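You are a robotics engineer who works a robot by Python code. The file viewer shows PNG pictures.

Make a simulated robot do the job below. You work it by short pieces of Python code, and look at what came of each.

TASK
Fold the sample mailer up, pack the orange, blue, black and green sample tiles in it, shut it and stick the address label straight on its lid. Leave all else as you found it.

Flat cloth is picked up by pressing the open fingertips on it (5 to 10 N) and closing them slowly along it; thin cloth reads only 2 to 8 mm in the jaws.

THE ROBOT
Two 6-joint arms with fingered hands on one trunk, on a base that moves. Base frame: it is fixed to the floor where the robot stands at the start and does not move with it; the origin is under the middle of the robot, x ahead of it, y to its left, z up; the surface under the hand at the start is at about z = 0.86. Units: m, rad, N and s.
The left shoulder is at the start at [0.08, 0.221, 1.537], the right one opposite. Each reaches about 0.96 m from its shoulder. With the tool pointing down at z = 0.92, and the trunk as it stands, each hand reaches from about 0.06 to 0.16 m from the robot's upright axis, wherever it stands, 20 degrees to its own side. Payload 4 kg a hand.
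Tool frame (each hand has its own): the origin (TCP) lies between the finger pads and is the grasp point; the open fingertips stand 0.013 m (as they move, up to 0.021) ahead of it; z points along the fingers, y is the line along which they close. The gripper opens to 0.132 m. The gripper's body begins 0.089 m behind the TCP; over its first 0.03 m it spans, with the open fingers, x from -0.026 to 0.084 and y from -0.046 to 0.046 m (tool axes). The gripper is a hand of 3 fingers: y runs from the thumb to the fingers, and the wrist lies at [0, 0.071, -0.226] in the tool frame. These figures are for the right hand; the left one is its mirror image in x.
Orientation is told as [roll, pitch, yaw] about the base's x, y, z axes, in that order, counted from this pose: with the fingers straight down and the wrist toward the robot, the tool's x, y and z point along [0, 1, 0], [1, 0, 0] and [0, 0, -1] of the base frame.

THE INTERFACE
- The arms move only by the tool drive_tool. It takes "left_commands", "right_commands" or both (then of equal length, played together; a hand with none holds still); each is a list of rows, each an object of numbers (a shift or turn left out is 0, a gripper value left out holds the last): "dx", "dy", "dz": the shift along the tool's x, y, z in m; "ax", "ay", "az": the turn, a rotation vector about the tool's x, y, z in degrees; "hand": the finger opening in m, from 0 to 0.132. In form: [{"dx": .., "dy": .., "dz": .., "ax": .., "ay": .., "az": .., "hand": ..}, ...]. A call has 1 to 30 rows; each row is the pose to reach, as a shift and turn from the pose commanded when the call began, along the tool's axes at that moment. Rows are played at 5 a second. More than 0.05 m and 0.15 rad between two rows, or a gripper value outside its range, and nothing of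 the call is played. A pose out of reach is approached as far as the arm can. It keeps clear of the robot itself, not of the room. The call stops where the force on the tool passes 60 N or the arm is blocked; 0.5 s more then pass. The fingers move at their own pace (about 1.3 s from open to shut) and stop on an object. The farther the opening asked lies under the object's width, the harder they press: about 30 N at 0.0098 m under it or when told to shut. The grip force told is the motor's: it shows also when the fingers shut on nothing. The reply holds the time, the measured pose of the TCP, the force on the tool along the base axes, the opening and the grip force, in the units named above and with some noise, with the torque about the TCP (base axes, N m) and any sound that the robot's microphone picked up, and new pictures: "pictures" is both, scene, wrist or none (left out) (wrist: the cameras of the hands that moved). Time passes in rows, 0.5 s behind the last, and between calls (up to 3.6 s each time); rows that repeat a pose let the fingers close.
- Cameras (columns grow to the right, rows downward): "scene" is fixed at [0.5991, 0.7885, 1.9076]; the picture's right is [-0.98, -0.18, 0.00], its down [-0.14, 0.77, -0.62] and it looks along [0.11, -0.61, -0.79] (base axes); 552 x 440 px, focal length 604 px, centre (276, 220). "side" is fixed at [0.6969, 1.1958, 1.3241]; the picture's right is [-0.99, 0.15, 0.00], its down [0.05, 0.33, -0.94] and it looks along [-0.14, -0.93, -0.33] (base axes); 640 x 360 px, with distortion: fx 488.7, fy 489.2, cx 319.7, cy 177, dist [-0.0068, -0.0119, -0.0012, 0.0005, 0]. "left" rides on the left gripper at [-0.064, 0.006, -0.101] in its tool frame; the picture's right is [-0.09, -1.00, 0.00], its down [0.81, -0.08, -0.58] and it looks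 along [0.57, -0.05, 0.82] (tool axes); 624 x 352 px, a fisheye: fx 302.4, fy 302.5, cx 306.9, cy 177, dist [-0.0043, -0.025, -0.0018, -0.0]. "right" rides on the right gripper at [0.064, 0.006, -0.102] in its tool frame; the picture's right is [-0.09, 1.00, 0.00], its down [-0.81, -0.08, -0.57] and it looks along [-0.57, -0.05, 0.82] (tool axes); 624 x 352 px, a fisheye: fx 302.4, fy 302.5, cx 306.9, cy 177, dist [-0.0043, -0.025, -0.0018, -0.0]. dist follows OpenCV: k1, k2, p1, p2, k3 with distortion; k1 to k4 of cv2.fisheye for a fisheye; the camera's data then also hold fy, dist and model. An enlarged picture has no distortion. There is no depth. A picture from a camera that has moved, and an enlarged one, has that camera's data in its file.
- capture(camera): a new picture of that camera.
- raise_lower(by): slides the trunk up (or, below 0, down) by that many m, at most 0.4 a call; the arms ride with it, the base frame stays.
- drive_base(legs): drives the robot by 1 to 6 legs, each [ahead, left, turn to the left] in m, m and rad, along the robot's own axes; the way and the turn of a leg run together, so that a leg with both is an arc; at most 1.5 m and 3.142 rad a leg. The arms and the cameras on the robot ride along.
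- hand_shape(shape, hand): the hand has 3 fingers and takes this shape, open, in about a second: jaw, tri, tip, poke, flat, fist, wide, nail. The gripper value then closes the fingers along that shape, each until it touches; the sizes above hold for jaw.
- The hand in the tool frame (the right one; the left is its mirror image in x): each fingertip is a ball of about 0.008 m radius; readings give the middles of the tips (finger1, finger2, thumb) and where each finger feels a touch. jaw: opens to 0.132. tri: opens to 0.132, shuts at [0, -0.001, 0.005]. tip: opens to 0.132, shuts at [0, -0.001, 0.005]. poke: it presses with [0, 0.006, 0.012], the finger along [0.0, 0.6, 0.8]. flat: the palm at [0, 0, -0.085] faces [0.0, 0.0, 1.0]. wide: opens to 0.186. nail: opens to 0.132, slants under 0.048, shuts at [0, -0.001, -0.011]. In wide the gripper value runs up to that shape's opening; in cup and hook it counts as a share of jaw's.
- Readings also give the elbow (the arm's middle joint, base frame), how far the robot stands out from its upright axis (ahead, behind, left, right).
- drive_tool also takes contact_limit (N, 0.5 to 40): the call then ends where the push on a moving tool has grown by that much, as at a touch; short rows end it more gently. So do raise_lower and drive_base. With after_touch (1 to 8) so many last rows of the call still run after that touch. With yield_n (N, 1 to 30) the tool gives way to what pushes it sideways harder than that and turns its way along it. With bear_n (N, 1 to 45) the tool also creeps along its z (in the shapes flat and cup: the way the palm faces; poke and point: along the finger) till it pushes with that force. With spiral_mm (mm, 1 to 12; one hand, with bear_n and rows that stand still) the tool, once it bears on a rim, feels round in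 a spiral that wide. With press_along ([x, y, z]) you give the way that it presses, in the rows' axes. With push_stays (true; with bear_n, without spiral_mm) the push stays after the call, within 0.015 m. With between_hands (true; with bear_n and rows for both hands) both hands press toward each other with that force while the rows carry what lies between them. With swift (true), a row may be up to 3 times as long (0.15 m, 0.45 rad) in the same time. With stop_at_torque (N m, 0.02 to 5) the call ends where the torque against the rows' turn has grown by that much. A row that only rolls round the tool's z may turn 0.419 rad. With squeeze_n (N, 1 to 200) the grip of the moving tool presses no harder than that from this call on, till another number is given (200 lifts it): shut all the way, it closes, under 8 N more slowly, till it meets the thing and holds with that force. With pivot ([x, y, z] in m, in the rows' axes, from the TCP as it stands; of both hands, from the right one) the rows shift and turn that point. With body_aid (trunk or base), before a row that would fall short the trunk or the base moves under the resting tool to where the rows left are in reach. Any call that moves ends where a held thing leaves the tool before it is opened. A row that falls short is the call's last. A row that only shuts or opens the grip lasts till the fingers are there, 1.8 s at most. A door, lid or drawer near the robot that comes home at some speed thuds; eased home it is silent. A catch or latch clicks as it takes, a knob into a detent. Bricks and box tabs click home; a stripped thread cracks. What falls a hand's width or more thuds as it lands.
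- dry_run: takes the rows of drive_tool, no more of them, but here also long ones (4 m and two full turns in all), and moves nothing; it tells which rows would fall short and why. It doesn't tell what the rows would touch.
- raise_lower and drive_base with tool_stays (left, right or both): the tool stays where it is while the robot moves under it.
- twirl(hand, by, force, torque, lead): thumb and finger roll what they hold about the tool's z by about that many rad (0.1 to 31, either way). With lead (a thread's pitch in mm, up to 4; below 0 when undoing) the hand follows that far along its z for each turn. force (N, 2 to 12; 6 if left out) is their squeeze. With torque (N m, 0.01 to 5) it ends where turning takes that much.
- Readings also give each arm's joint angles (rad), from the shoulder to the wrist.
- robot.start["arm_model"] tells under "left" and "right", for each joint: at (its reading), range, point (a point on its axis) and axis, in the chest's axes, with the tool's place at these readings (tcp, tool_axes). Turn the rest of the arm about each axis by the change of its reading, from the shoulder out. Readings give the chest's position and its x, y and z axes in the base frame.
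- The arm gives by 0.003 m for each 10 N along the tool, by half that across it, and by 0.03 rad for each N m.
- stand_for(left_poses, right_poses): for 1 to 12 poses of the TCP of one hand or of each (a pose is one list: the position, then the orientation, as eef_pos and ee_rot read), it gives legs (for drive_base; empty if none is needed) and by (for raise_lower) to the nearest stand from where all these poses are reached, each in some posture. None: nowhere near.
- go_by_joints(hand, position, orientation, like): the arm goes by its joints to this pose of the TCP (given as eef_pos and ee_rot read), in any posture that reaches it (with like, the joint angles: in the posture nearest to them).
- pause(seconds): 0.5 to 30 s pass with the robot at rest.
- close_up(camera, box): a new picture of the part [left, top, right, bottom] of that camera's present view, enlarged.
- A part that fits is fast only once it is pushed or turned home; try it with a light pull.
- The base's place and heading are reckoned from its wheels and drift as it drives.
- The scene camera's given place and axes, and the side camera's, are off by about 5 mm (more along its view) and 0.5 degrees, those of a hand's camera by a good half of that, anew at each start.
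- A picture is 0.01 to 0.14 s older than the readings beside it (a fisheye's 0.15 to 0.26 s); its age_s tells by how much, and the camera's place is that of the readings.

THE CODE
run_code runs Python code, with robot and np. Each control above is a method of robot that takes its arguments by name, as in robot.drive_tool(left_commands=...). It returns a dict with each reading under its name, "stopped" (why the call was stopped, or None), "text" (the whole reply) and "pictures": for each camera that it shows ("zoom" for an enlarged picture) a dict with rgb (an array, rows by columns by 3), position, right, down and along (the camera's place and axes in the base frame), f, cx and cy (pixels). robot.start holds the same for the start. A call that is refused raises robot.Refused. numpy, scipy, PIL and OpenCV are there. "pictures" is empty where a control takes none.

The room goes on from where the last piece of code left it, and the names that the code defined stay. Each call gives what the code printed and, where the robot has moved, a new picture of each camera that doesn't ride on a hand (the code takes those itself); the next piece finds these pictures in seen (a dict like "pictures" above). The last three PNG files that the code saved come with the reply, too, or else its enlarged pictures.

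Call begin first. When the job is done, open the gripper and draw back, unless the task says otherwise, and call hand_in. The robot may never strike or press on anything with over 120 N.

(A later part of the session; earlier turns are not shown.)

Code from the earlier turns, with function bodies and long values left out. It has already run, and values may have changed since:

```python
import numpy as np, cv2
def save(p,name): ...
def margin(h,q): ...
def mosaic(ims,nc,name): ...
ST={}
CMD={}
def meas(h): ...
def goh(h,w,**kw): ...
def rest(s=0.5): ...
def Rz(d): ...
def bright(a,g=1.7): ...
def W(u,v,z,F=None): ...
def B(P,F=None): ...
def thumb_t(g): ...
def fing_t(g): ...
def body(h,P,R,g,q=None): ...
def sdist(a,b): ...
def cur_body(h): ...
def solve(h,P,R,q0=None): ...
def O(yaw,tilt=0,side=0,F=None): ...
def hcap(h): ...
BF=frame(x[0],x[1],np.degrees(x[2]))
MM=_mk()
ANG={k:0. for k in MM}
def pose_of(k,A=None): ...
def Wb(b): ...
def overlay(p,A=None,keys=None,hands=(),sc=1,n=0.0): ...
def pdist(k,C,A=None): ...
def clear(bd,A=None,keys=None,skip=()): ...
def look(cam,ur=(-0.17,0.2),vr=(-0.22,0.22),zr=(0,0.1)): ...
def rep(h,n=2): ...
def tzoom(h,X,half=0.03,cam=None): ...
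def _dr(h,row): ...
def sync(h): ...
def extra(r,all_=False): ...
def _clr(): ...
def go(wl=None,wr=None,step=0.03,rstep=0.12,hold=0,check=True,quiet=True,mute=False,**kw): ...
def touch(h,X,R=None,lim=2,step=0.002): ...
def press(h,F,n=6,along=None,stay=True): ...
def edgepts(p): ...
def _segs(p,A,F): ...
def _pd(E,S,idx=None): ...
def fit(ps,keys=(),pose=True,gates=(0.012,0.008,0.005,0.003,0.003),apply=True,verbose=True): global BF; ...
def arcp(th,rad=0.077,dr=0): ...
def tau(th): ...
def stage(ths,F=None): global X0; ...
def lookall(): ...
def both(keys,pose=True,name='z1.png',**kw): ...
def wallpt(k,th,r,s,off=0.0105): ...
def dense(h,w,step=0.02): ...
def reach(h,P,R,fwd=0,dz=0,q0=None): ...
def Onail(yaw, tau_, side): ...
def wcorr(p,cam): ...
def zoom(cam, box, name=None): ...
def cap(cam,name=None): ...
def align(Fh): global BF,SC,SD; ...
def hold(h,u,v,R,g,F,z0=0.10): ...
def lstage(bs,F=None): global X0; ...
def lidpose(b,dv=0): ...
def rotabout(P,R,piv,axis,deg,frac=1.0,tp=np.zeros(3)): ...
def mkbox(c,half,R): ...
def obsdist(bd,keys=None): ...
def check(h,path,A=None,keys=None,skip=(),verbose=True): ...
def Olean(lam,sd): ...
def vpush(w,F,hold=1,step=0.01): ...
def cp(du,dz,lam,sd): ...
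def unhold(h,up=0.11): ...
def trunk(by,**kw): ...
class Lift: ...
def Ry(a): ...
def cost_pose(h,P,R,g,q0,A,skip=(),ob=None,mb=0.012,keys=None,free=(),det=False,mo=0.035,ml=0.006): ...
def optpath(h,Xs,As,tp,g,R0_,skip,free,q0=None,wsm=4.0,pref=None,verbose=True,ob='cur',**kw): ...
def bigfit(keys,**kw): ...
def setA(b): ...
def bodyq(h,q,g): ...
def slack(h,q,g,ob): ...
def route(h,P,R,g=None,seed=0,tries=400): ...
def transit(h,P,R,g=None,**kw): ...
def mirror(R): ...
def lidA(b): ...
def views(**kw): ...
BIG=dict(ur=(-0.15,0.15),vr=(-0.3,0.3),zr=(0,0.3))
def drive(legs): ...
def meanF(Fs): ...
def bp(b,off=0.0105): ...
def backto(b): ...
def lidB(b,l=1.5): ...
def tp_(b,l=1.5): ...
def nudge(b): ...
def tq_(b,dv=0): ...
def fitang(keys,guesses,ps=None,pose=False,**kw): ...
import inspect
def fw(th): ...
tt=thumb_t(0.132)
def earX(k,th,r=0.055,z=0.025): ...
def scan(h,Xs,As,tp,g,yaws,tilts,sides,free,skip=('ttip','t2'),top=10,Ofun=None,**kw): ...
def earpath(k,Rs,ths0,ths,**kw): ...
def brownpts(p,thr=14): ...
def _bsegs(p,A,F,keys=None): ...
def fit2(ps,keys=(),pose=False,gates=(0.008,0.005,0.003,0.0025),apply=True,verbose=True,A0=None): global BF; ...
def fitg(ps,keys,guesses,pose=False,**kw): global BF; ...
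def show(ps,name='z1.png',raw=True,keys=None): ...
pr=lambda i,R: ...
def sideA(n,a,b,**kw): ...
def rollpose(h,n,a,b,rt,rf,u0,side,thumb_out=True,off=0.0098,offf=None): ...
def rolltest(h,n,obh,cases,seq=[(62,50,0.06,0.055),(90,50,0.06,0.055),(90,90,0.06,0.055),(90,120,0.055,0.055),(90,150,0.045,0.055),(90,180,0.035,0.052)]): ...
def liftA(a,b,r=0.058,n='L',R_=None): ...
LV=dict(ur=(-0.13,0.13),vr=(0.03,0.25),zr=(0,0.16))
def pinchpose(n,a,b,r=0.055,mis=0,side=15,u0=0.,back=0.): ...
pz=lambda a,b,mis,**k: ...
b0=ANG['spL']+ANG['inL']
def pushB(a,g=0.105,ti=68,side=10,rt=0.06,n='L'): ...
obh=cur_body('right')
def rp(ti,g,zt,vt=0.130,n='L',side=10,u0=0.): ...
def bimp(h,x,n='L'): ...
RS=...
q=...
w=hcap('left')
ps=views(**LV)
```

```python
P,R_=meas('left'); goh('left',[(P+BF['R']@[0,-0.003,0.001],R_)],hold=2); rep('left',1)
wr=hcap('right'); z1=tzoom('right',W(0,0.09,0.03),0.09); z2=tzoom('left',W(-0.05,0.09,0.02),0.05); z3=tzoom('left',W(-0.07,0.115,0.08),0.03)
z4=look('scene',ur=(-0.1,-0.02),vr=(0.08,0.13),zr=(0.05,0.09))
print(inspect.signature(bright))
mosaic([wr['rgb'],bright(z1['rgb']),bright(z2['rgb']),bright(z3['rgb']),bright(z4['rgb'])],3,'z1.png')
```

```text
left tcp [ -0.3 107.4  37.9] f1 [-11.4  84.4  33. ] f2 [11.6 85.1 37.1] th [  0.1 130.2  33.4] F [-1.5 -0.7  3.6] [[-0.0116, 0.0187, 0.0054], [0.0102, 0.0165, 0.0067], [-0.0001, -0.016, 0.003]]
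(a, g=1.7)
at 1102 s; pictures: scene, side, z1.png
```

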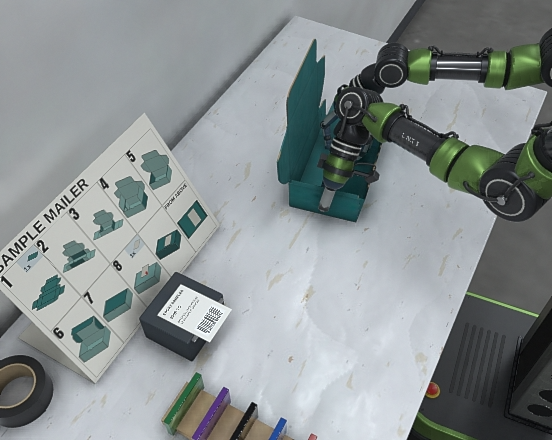

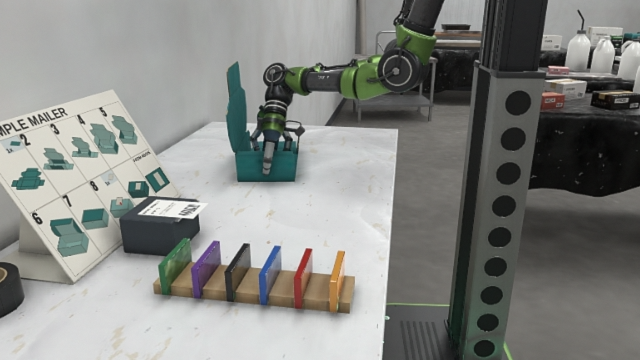

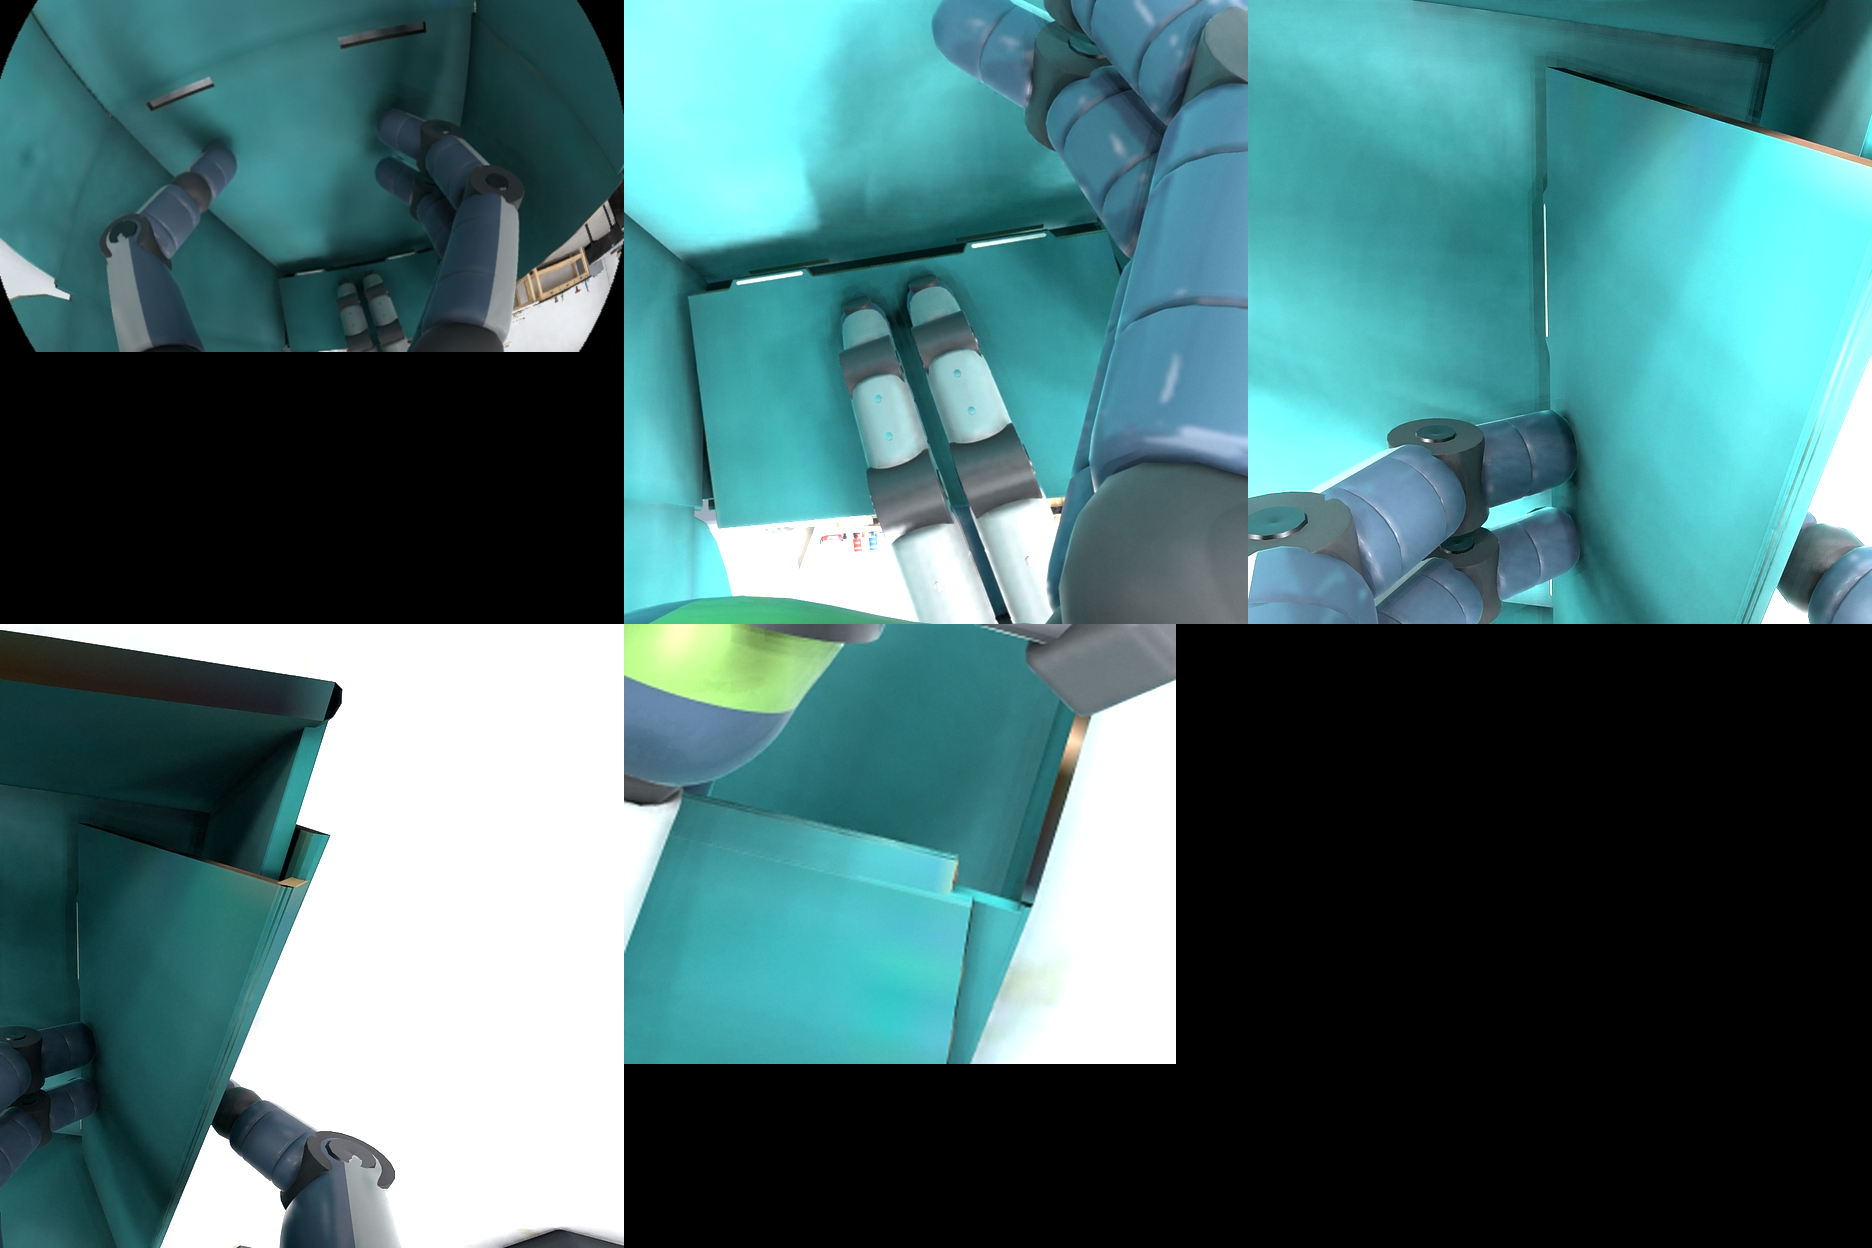

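```python
ANG.update(sideA('L',89,150))
goh('left',[rp(5,0.042,0.034,vt=0.1305)],step=0.02,hold=4); rep('left',1)
unhold('right',0.11); rep('left',1)
RFr=O(168,-10,-8)
def fwr(th,v=-0.05,r=0.06): return (Wb(wallpt('front',th,r,v,off=0.0095))-RFr@tt,RFr,0.132)
for th in (70,90): check('right',[fwr(th)],dict(ANG,front=max(th,82)),skip=('ttip',))
transit('right',*fwr(70)); rest(); rep('right',1); rep('left',1)
ps=views(**LV)+views(**BIG); fitg(ps,['front','back','sideL'],[(82,86,89)],pose=True); show(ps[2:])
```

```text
left tcp [  1.2 101.5  39.5] f1 [-10.   72.9  36.3] f2 [14.  75.  38.9] th [  1.7 129.   33.8] F [ 0.3  3.  -0.4] [[-0.0122, 0.0209, 0.0078], [0.0114, 0.0201, 0.0078], [0.0, -0.0208, 0.0037]]
left tcp [  1.4 100.5  40.3] f1 [-9.  71.9 38.5] f2 [14.4 74.  41.5] th [  1.5 127.3  35.4] F [-0.6 -0.7  0.6] [[-0.0117, 0.0213, 0.007], [0.0108, 0.0202, 0.0068], None]
right ik err 0.0000 margin 0.67 | other arm 0.081 wrist fore | box (0.014, 'front', 't2') | obs (0.4134, 'board', 'ttip') | low 0.018
right ik err 0.0000 margin 0.68 | other arm 0.069 wrist fore | box (0.0028, 'front', 't2') | obs (0.4, 'board', 'ttip') | low 0.025
right tcp [-179.6  -34.    43.2] f1 [-252.2  -28.3   23.4] f2 [-247.    -5.3   27.1] th [-105.8  -51.6   52.9] F [ 0.1  0.4 -0. ] 
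left tcp [  1.3 100.6  40.3] f1 [-9.5 73.8 35.4] f2 [13.2 74.9 39.8] th [  1.4 127.4  35.4] F [-0.2 -0.1  0.2] [[-0.0118, 0.0202, 0.0087], None, [0.0, -0.0188, 0.0039]]
fit: shift [ 0.9 -1.1] dyaw -0.45 {'front': 80.8, 'back': 86.6, 'sideL': 87.4} scores [1413]
at 1115 s; pictures: scene, side, z1.png
```

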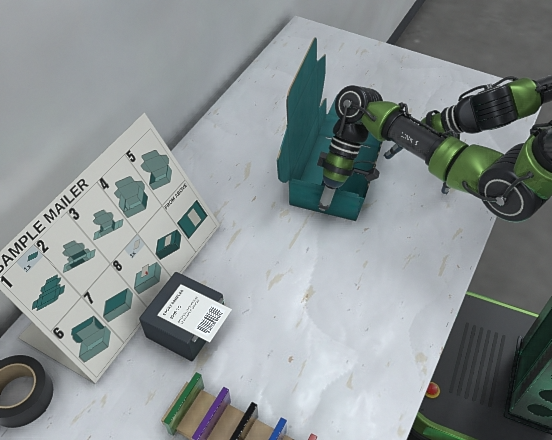

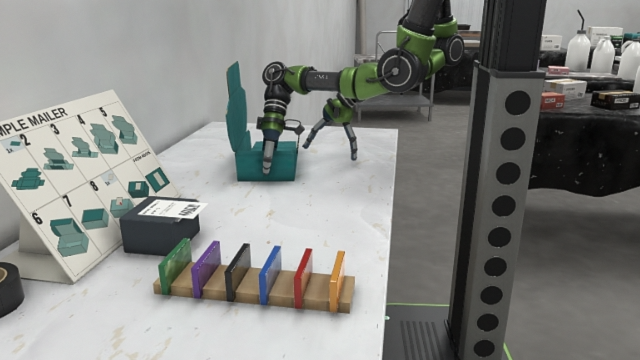

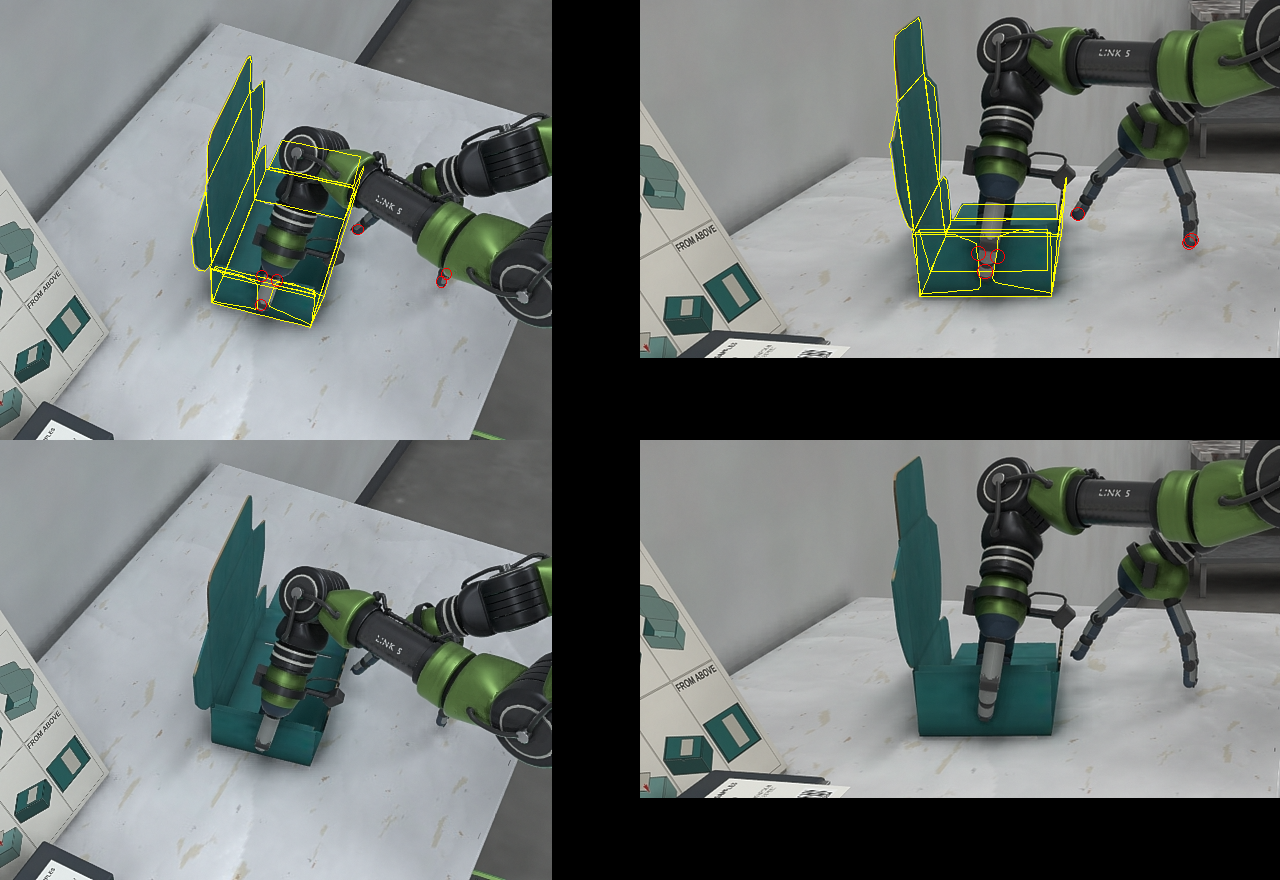

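```python
z0=tzoom('right',W(-0.074,0.112,0.076),0.025)
for th in (80,84,87,90):
    r=goh('right',[fwr(th)],step=0.003,hold=2,contact_limit=4); print(th,end=' '); rep('right',2)
    if r['stopped']: break
rep('left',1)
z1=tzoom('right',W(-0.074,0.112,0.076),0.025)
ps=views(**LV)+views(**BIG); fitg(ps,['front','back'],[(82,86),(86,86),(90,86)],pose=True)
mosaic([bright(z0['rgb']),bright(z1['rgb']),overlay(ps[2]),overlay(ps[1])],2,'z1.png')
```

```text
80 right tcp [-168.7  -35.6   48.4] f1 [-241.4  -30.4   28.6] f2 [-236.4   -7.4   32.4] th [-94.8 -52.5  58.1] F [-0.2 -0.   0. ] 
84 right tcp [-164.9  -33.8   51.3] f1 [-237.5  -28.6   31.5] f2 [-232.6   -5.5   35.2] th [-92.3 -49.5  60.7] F [-0.4  0.2 -0.1] 
87 right tcp [-161.5  -34.6   51.2] f1 [-234.2  -29.5   31.4] f2 [-229.2   -6.4   35.1] th [-88.9 -50.4  60.6] F [-0.5 -0.2 -0.1] [None, None, [-0.0053, -0.0846, 0.0096]]
90 right tcp [-160.1  -34.    52.4] f1 [-232.8  -28.8   32.6] f2 [-227.8   -5.8   36.4] th [-86.4 -50.   61.3] F [-0.5 -0.3  0.2] 
left tcp [ -0.3 101.7  40.1] f1 [-10.7  73.5  36.3] f2 [12.2 75.6 40.4] th [ -1.1 128.7  34.4] F [0.1 0.2 0.5] [[-0.0118, 0.0201, 0.0071], None, [-0.0004, -0.0188, 0.0035]]
fit: shift [ 3.7 -1.3] dyaw 1.73 {'front': 82.7, 'back': 86.5} scores [1324, 1264, 1263]
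at 1125 s; pictures: scene, side, z1.png
```

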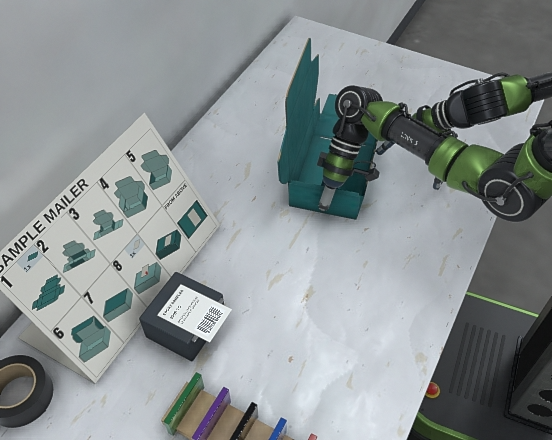

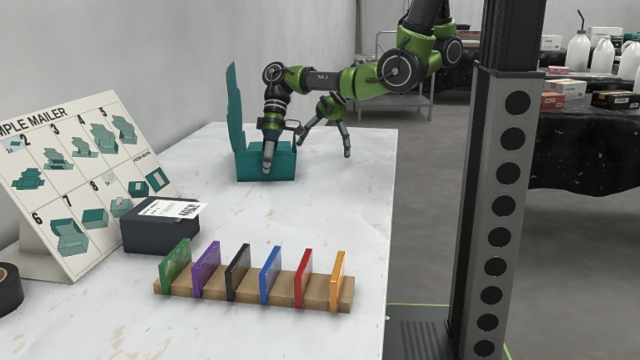

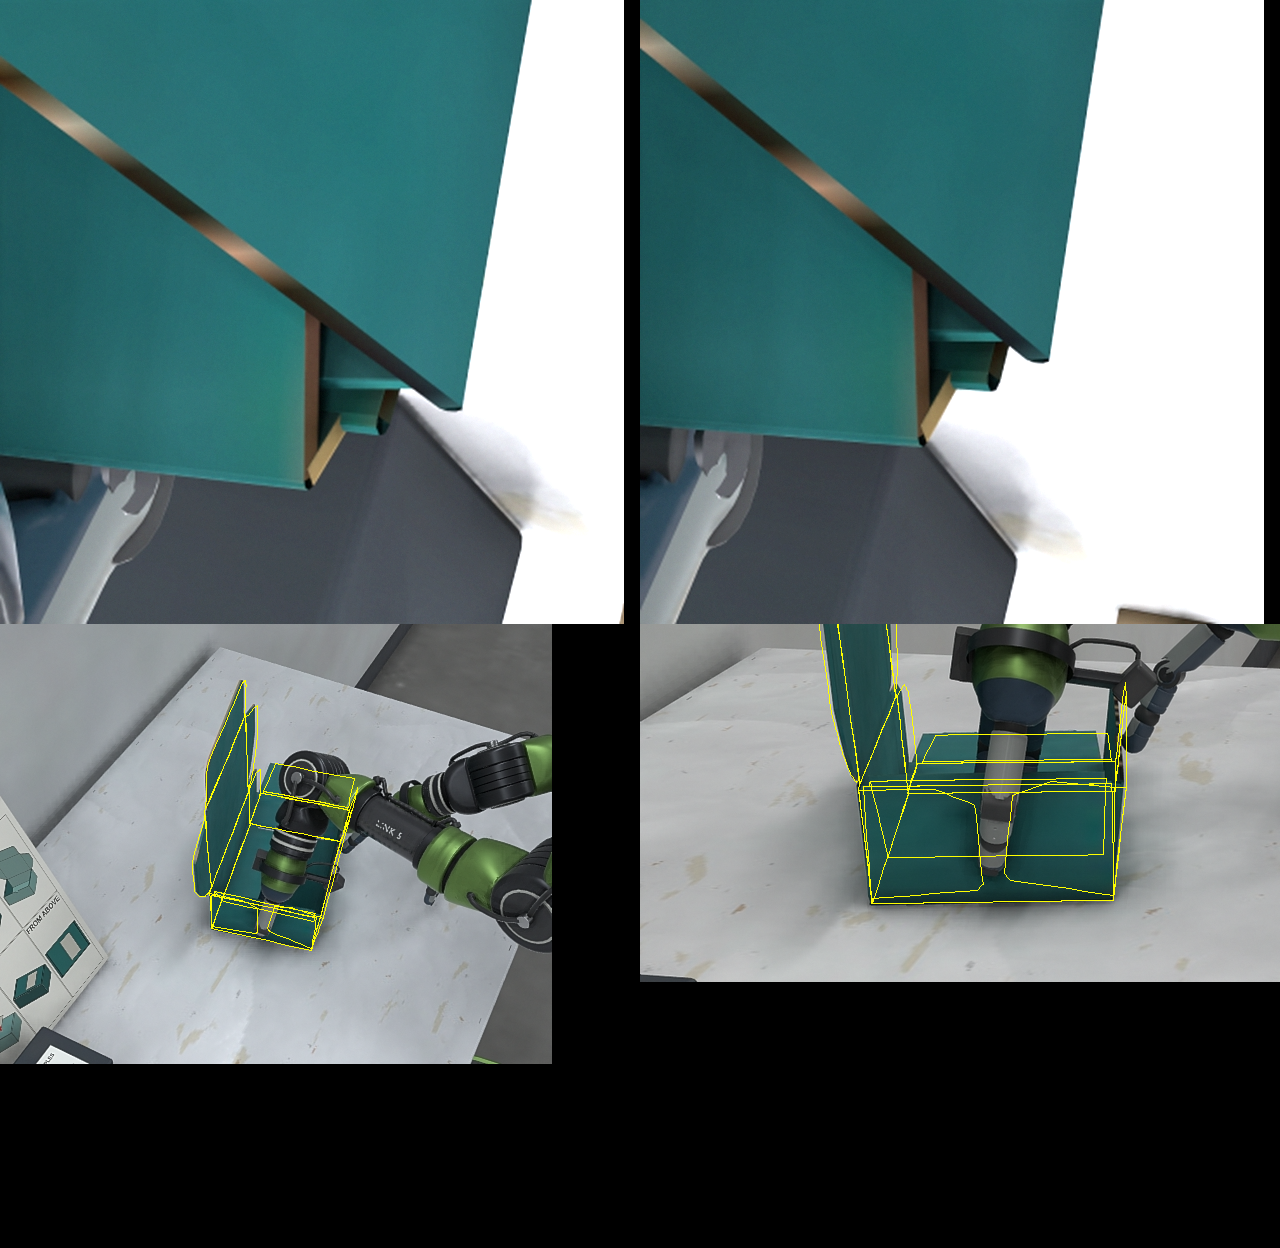

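```python
goh('right',[fwr(70)],step=0.01)
ps=views(**LV)+views(**BIG); w=hcap('left'); w2=hcap('right'); fitg(ps+[w2],['front','back'],[(82,86)],pose=True)
gH=0.1; tH=thumb_t(gH)
def hw(yaw,ti,si,X): R_=O(yaw,ti,si); return (W(*X)-R_@tH,R_,gH)
obl=cur_body('left')
for X,ti,si in [((-0.02,-0.085,0.011),20,0),((-0.02,-0.085,0.011),20,-10),((-0.01,-0.09,0.011),20,-10),((-0.02,-0.095,0.011),16,-10)]:
    print(X,ti,si)
    for yaw in (160,155,150,145,140,135,130):
        x=hw(yaw,ti,si,X); q=solve('right',x[0],x[1]); bd=body('right',*x,q)
        print('  ',yaw,'m %.2f'%margin('right',q),clear(bd,keys=['front'])[0],clear(bd,dict(ANG,front=90),keys=['front'])[0],clear(bd,keys=[k for k in MM if k not in('front','floor')])[0],'%.3f'%sdist(bd,obl)[0],np.round(B(x[0]+x[1]@fing_t(gH)),3))
```

```text
fit: shift [ 0.8 -0.3] dyaw 0.58 {'front': 82.5, 'back': 86.4} scores [1543]
(-0.02, -0.085, 0.011) 20 0
   160 m 0.45 (0.0156, 'front', 'f1') (0.0244, 'front', 'f1') (0.0279, 'sideR', 'ttip') 0.006 [-0.124 -0.047  0.05 ]
   155 m 0.55 (0.0117, 'front', 'f1') (0.0205, 'front', 'f1') (0.0279, 'sideR', 'ttip') 0.004 [-0.12  -0.038  0.05 ]
   150 m 0.64 (0.0076, 'front', 'f1') (0.0158, 'front', 'f1') (0.0279, 'sideR', 'ttip') 0.002 [-0.116 -0.03   0.05 ]
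   145 m 0.68 (0.0019, 'front', 'f1') (0.0108, 'front', 'f1') (0.0279, 'sideR', 'ttip') -0.001 [-0.11  -0.022  0.05 ]
   140 m 0.66 (-0.0041, 'front', 'f1') (0.0053, 'front', 'f1') (0.0279, 'sideR', 't2') -0.003 [-0.105 -0.014  0.05 ]
   135 m 0.63 (-0.0076, 'front', 'f2') (-0.0016, 'front', 'f1') (0.0277, 'sideR', 't2') -0.005 [-0.098 -0.007  0.05 ]
   130 m 0.61 (-0.008, 'front', 'ftip') (-0.0071, 'front', 'f1') (0.0275, 'sideR', 't2') -0.007 [-0.091 -0.     0.05 ]
(-0.02, -0.085, 0.011) 20 -10
   160 m 0.36 (0.0202, 'front', 'f1') (0.0292, 'front', 'f1') (0.0277, 'sideR', 't2') 0.049 [-0.126 -0.054  0.049]
   155 m 0.47 (0.0172, 'front', 'f1') (0.0262, 'front', 'f1') (0.0275, 'sideR', 't2') 0.044 [-0.123 -0.044  0.049]
   150 m 0.58 (0.0138, 'front', 'f1') (0.0225, 'front', 'f1') (0.0273, 'sideR', 't2') 0.040 [-0.119 -0.036  0.049]
   145 m 0.68 (0.0089, 'front', 'f1') (0.0182, 'front', 'f1') (0.0271, 'sideR', 't2') 0.036 [-0.114 -0.027  0.049]
   140 m 0.79 (0.0036, 'front', 'f1') (0.0132, 'front', 'f1') (0.027, 'sideR', 't2') 0.031 [-0.109 -0.019  0.049]
   135 m 0.77 (-0.0021, 'front', 'f1') (0.0071, 'front', 'f1') (0.0269, 'sideR', 't2') 0.027 [-0.103 -0.012  0.049]
   130 m 0.75 (-0.0071, 'front', 'f2') (0.0005, 'front', 'f1') (0.0268, 'sideR', 't2') 0.023 [-0.096 -0.005  0.049]
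(-0.01, -0.09, 0.011) 20 -10
   160 m 0.34 (0.0114, 'front', 'f1') (0.0199, 'front', 'f1') (0.023, 'sideR', 'ttip') 0.054 [-0.116 -0.059  0.049]
   155 m 0.45 (0.0081, 'front', 'f1') (0.0169, 'front', 'f1') (0.023, 'sideR', 't2') 0.049 [-0.113 -0.049  0.049]
   150 m 0.56 (0.004, 'front', 'f1') (0.0134, 'front', 'f1') (0.0228, 'sideR', 't2') 0.045 [-0.109 -0.041  0.049]
   145 m 0.67 (-0.0006, 'front', 'f1') (0.0088, 'front', 'f1') (0.0227, 'sideR', 't2') 0.040 [-0.104 -0.032  0.049]
   140 m 0.77 (-0.0048, 'front', 'f1') (0.0033, 'front', 'f1') (0.0225, 'sideR', 't2') 0.036 [-0.099 -0.024  0.049]
   135 m 0.78 (-0.0083, 'front', 'f2') (-0.0025, 'front', 'f1') (0.0224, 'sideR', 't2') 0.032 [-0.093 -0.017  0.049]
   130 m 0.76 (-0.0031, 'front', 'f2') (-0.0083, 'front', 'f2') (0.0223, 'sideR', 't2') 0.028 [-0.086 -0.01   0.049]
(-0.02, -0.095, 0.011) 16 -10
   160 m 0.37 (0.022, 'front', 'f1') (0.0282, 'front', 'f0') (0.0182, 'sideR', 'ttip') 0.053 [-0.128 -0.061  0.041]
   155 m 0.49 (0.0191, 'front', 'f1') (0.0267, 'front', 'f0') (0.0182, 'sideR', 'ttip') 0.048 [-0.125 -0.052  0.041]
   150 m 0.60 (0.0149, 'front', 'f1') (0.0243, 'front', 'f1') (0.0182, 'sideR', 'ttip') 0.042 [-0.12  -0.043  0.041]
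   145 m 0.71 (0.01, 'front', 'f1') (0.0197, 'front', 'f1') (0.0182, 'sideR', 'ttip') 0.036 [-0.116 -0.035  0.041]
   140 m 0.83 (0.0046, 'front', 'f1') (0.0142, 'front', 'f1') (0.0182, 'sideR', 'ttip') 0.030 [-0.11  -0.027  0.041]
   135 m 0.81 (-0.001, 'front', 'f1') (0.0081, 'front', 'f1') (0.0182, 'sideR', 'ttip') 0.025 [-0.104 -0.019  0.041]
   130 m 0.78 (-0.0075, 'front', 'f1') (0.0011, 'front', 'ftip') (0.0182, 'sideR', 'ttip') 0.019 [-0.097 -0.012  0.041]
at 1127 s; pictures: scene, side, 2148_zoom.png, 2149_zoom.png, 2150_zoom.png
```

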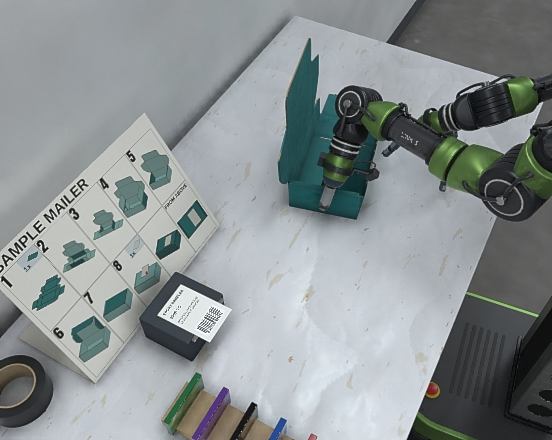

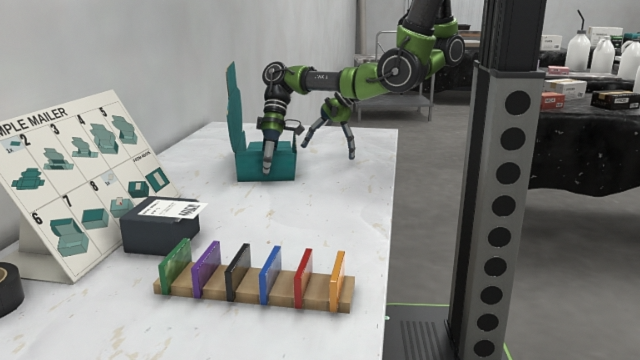

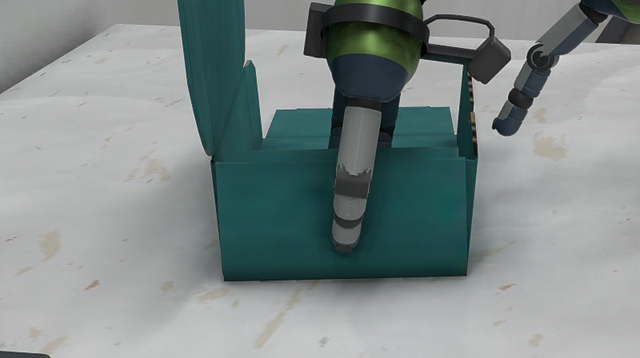

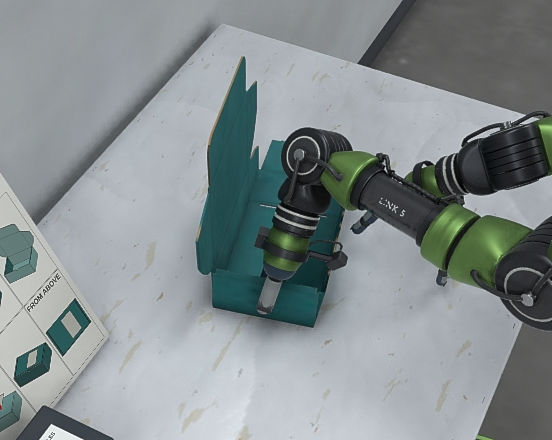

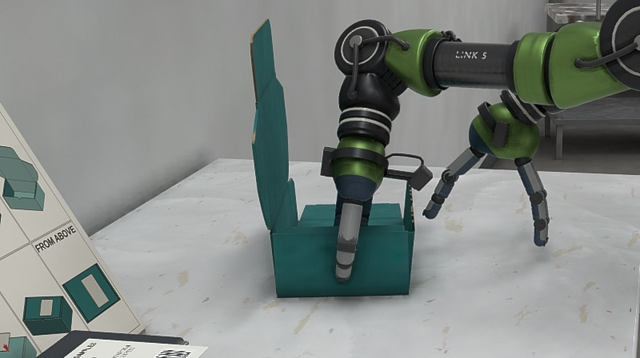

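```python
XH=(-0.005,-0.095,0.011); ti,si=20,-13
def yawfor(th,X):
    for yaw in np.arange(170,120,-0.5):
        if clear(body('right',*hw(yaw,ti,si,X)),dict(ANG,front=th),keys=['front'])[0][0]<=0: return yaw
y0=yawfor(82.5,XH)+9; print(y0,yawfor(90,XH))
x=hw(y0,ti,si,XH); check('right',[x,hw(yawfor(90,XH),ti,si,XH)],keys=[k for k in MM if k not in('front','floor')])
transit('right',x[0]+[0,0,0.09],x[1],gH); goh('right',[(x[0]+[0,0,0.01],)],step=0.015,hold=1); rest(); rep('right',1)
print(touch('right',x[0]-[0,0,0.008],step=0.002)); press('right',20,n=8); rep('right',1); sync('left')
goh('left',[rp(9,0.052,0.040,vt=0.130)],step=0.004,hold=3); rep('left',1)
def turnthumb(dyaw,F=20,n=6):
    P,R_,g_=CMD['right']; X=P+R_@tH; w=[]
    for k in range(1,n+1):
        Rn=Rz(dyaw*k/n)@R_; w.append((X-Rn@tH,Rn))
    goh('right',w,hold=3,check=False,bear_n=F,push_stays=True,press_along=[float(v) for v in R_.T@[0,0,-1.]]); rep('right',1)
turnthumb(yawfor(86,XH)-y0)
ps=views(**LV)+views(**BIG); fitg(ps,['front','back'],[(82,86),(86,86),(90,86)],pose=True); show(ps[1:3],raw=False)
```

```text
157.5 139.0
right ik err 0.0000 margin 0.35 | other arm 0.050 wrist wrist | box (0.018, 'sideR', 't2') | obs (0.3334, 'wall', 'palm') | low 0.003
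right tcp [-56.8 -79.5  42.5] f1 [-115.1  -72.    53.8] f2 [-105.8  -50.7   57.9] th [ -4.7 -94.8  20. ] F [-0.3 -0.  -0.1] 
True
right tcp [-55.6 -78.5  36. ] f1 [-114.2  -70.5   45.4] f2 [-104.8  -49.2   49.6] th [ -3.7 -95.   14.2] F [-6.1 -0.8 20.4] [None, None, [0.0055, -0.064, 0.0129]]
left tcp [-0.4 96.6 49.4] f1 [-11.1  63.1  47.9] f2 [12.1 65.8 51. ] th [  0.  128.9  40.6] F [ 0.4  1.8 -0.1] [[-0.0118, 0.0277, 0.0087], None, [-0.0005, -0.025, 0.0043]]
right tcp [-47.7 -66.3  35.3] f1 [-102.9  -45.2   44.6] f2 [-88.9 -26.6  49. ] th [  0.8 -94.4  13.1] F [-3.3  0.8 19.6] [None, None, [0.0044, -0.0657, 0.0124]]
fit: shift [2.4 0.3] dyaw 0.81 {'front': 85.0, 'back': 86.4} scores [1325, 1399, 1254]
at 1144 s; pictures: scene, side, z1.png
```

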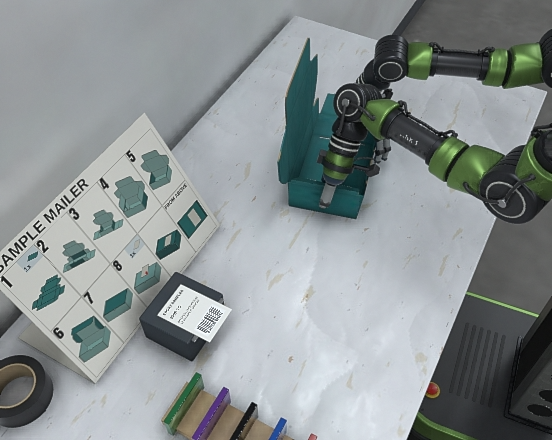

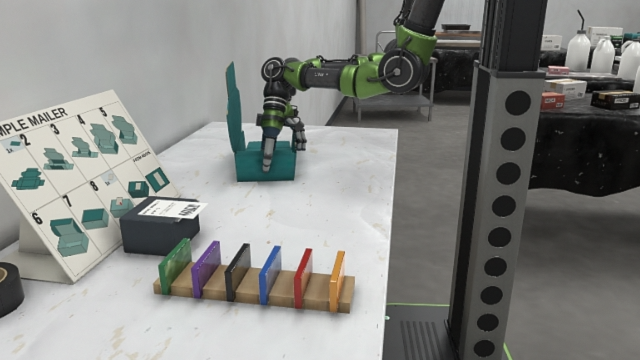

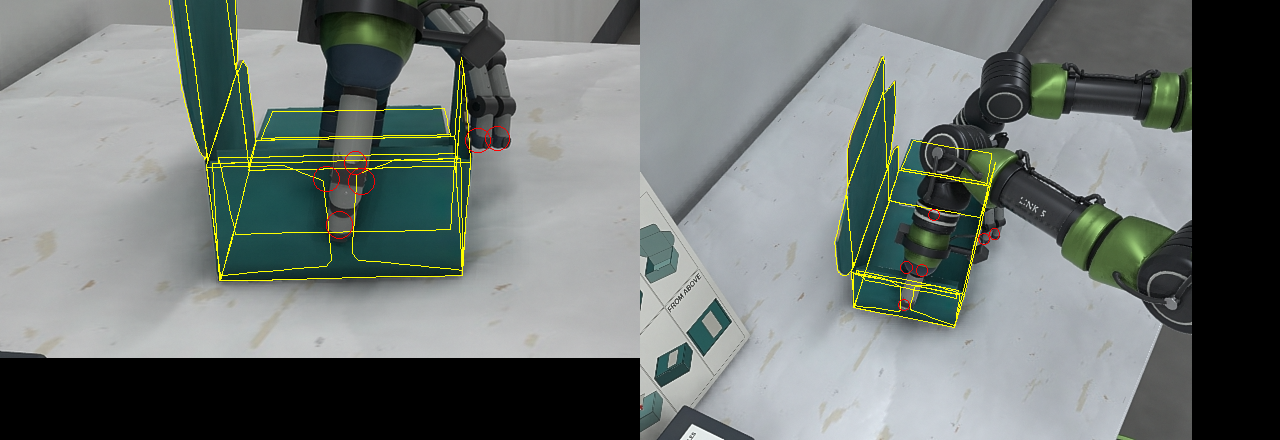

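```python
turnthumb(-4.5,n=4)
ps=views(**LV)+views(**BIG); fitg(ps,['front','back'],[(86,86),(90,86)],pose=True)
z3=tzoom('left',W(-0.07,0.115,0.07),0.03); z1=tzoom('right',W(-0.07,0.112,0.076),0.03)
mosaic([overlay(ps[1]),overlay(ps[0]),bright(z3['rgb']),bright(z1['rgb'])],2,'z1.png'); rep('left',1)
```

```text
right tcp [-49.6 -62.3  34.4] f1 [-102.7  -36.2   43.5] f2 [-87.5 -18.7  49.8] th [ -4.4 -94.9  13.5] F [-2.6  1.  20.7] [None, [-0.0156, 0.056, -0.0257], [0.0062, -0.0666, 0.0118]]
fit: shift [1.3 0.4] dyaw 0.28 {'front': 87.7, 'back': 86.6} scores [1263, 1283]
left tcp [-1.9 96.1 49.3] f1 [-13.7  62.3  48.1] f2 [ 9.3 65.  51. ] th [ -0.9 128.4  40.5] F [-0.2  0.7  0.8] [[-0.0126, 0.0285, 0.0102], None, [-0.0007, -0.0238, 0.0046]]
at 1147 s; pictures: scene, side, z1.png
```

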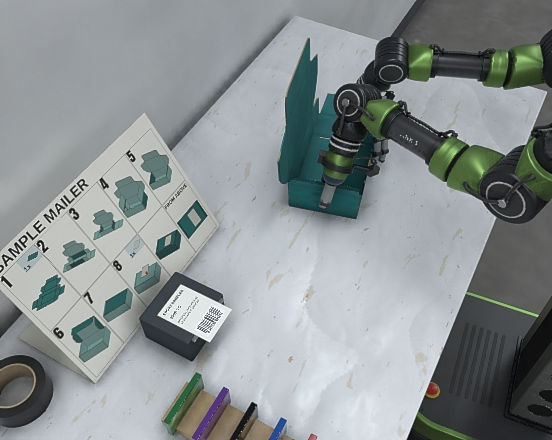

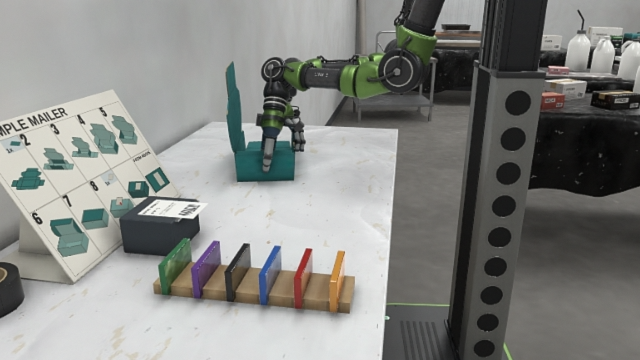

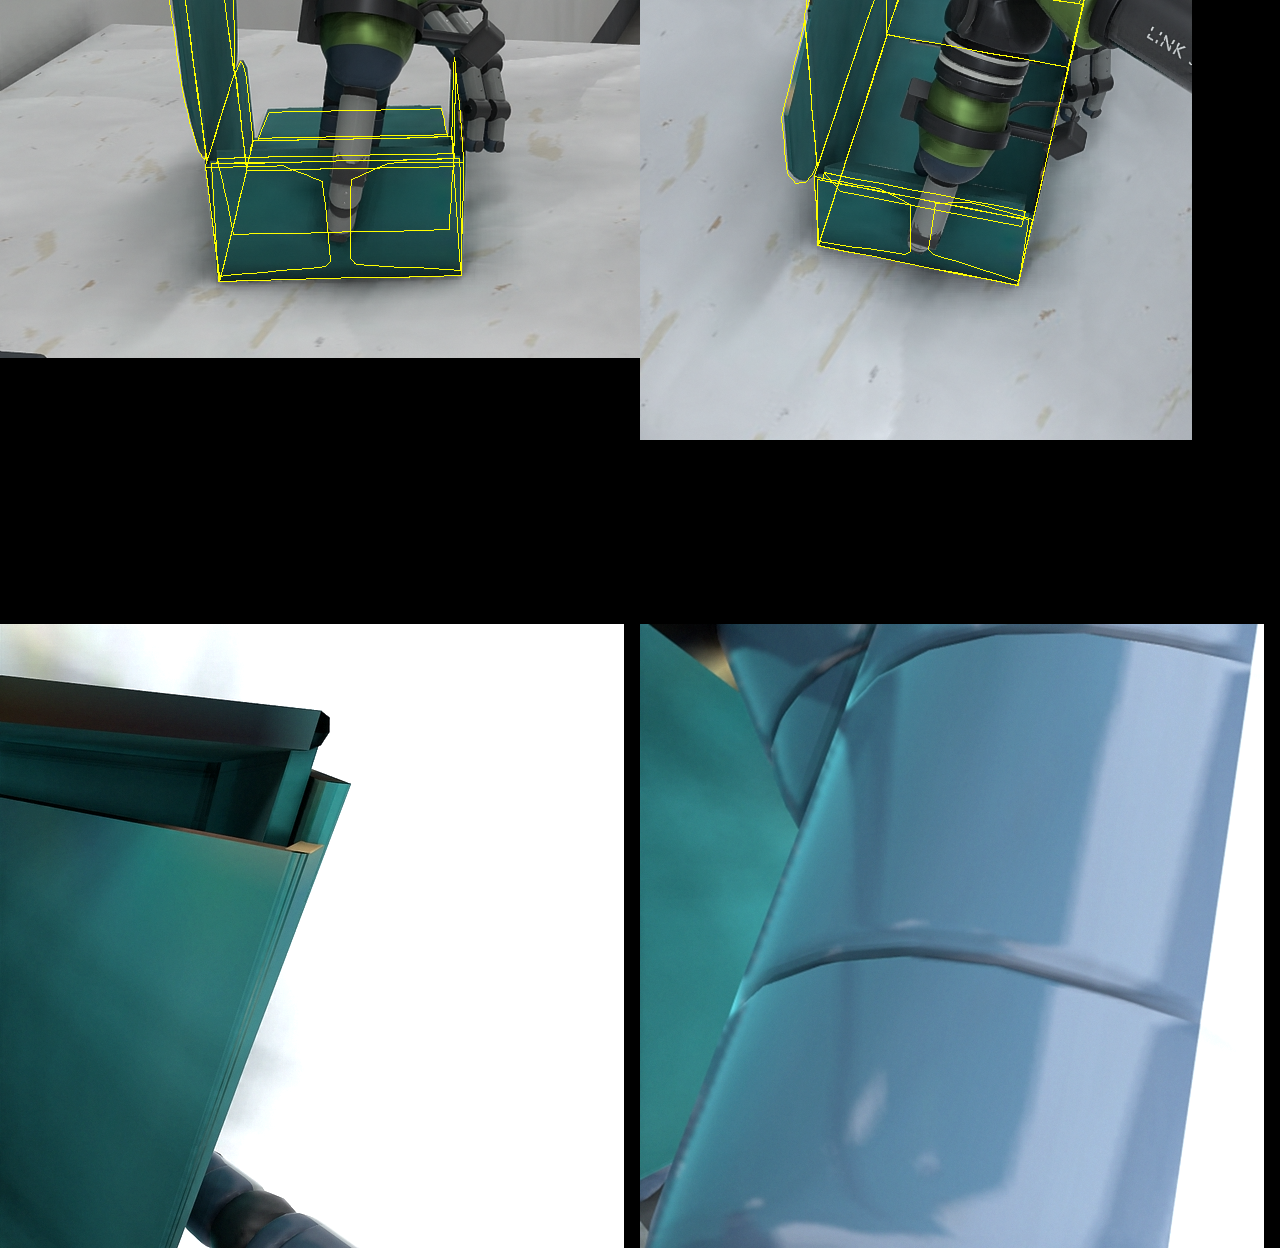

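```python
sync('left')
for r_ in [(6,0.042,0.035),(5,0.032,0.032),(4,0.024,0.030),(3,0.016,0.029)]:
    r=goh('left',[rp(*r_,vt=0.129)],step=0.02,rstep=0.05,hold=4,contact_limit=14); print(r_,ST['left_finger_gap'],ST['left_grip_force'],end=' '); rep('left',1)
    if r['stopped'] or ST['left_finger_gap']>r_[1]+0.004: break
w=hcap('left'); z1=tzoom('left',W(-0.05,0.09,0.02),0.05); z4=look('scene',ur=(-0.1,-0.02),vr=(0.08,0.13),zr=(0.05,0.09))
mosaic([w['rgb'],bright(z1['rgb']),bright(z4['rgb'])],3,'z1.png')
```

```text
(6, 0.042, 0.035) 0.0391 0.3 left tcp [ -0.3 100.5  41.5] f1 [-12.2  71.   38.5] f2 [12.5 74.3 41.4] th [  0.2 129.3  34.2] F [0.7 0.4 1.2] [None, [0.0102, 0.0196, 0.009], [0.0003, -0.0204, 0.0048]]
(5, 0.032, 0.032) 0.03 1.1 left tcp [ -0.1 104.3  36.1] f1 [-12.1  79.   30.7] f2 [13.3 82.6 35.2] th [  0.7 127.8  30.3] F [-0.1  0.5  1. ] [None, [0.0112, 0.0149, 0.0069], [-0.0002, -0.0159, 0.0037]]
(4, 0.024, 0.03) 0.0243 2.1 left tcp [  0.9 107.8  34.1] f1 [-11.   86.4  29.7] f2 [13.3 87.6 32.8] th [  1.4 127.   28.9] F [ 0.1 -1.3  1.1] [None, [0.0109, 0.0117, 0.0072], [-0.0005, -0.0103, 0.0039]]
(3, 0.016, 0.029) 0.0176 6.4 left tcp [  0.3 110.2  33.7] f1 [-11.3  94.3  28.1] f2 [13.3 94.9 31.8] th [  0.7 125.4  29.3] F [-0.5 -2.1  0.4] [[-0.012, 0.0102, 0.0055], [0.0114, 0.0088, 0.0049], [0.0002, -0.008, 0.004]]
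at 1158 s; pictures: scene, side, z1.png
```

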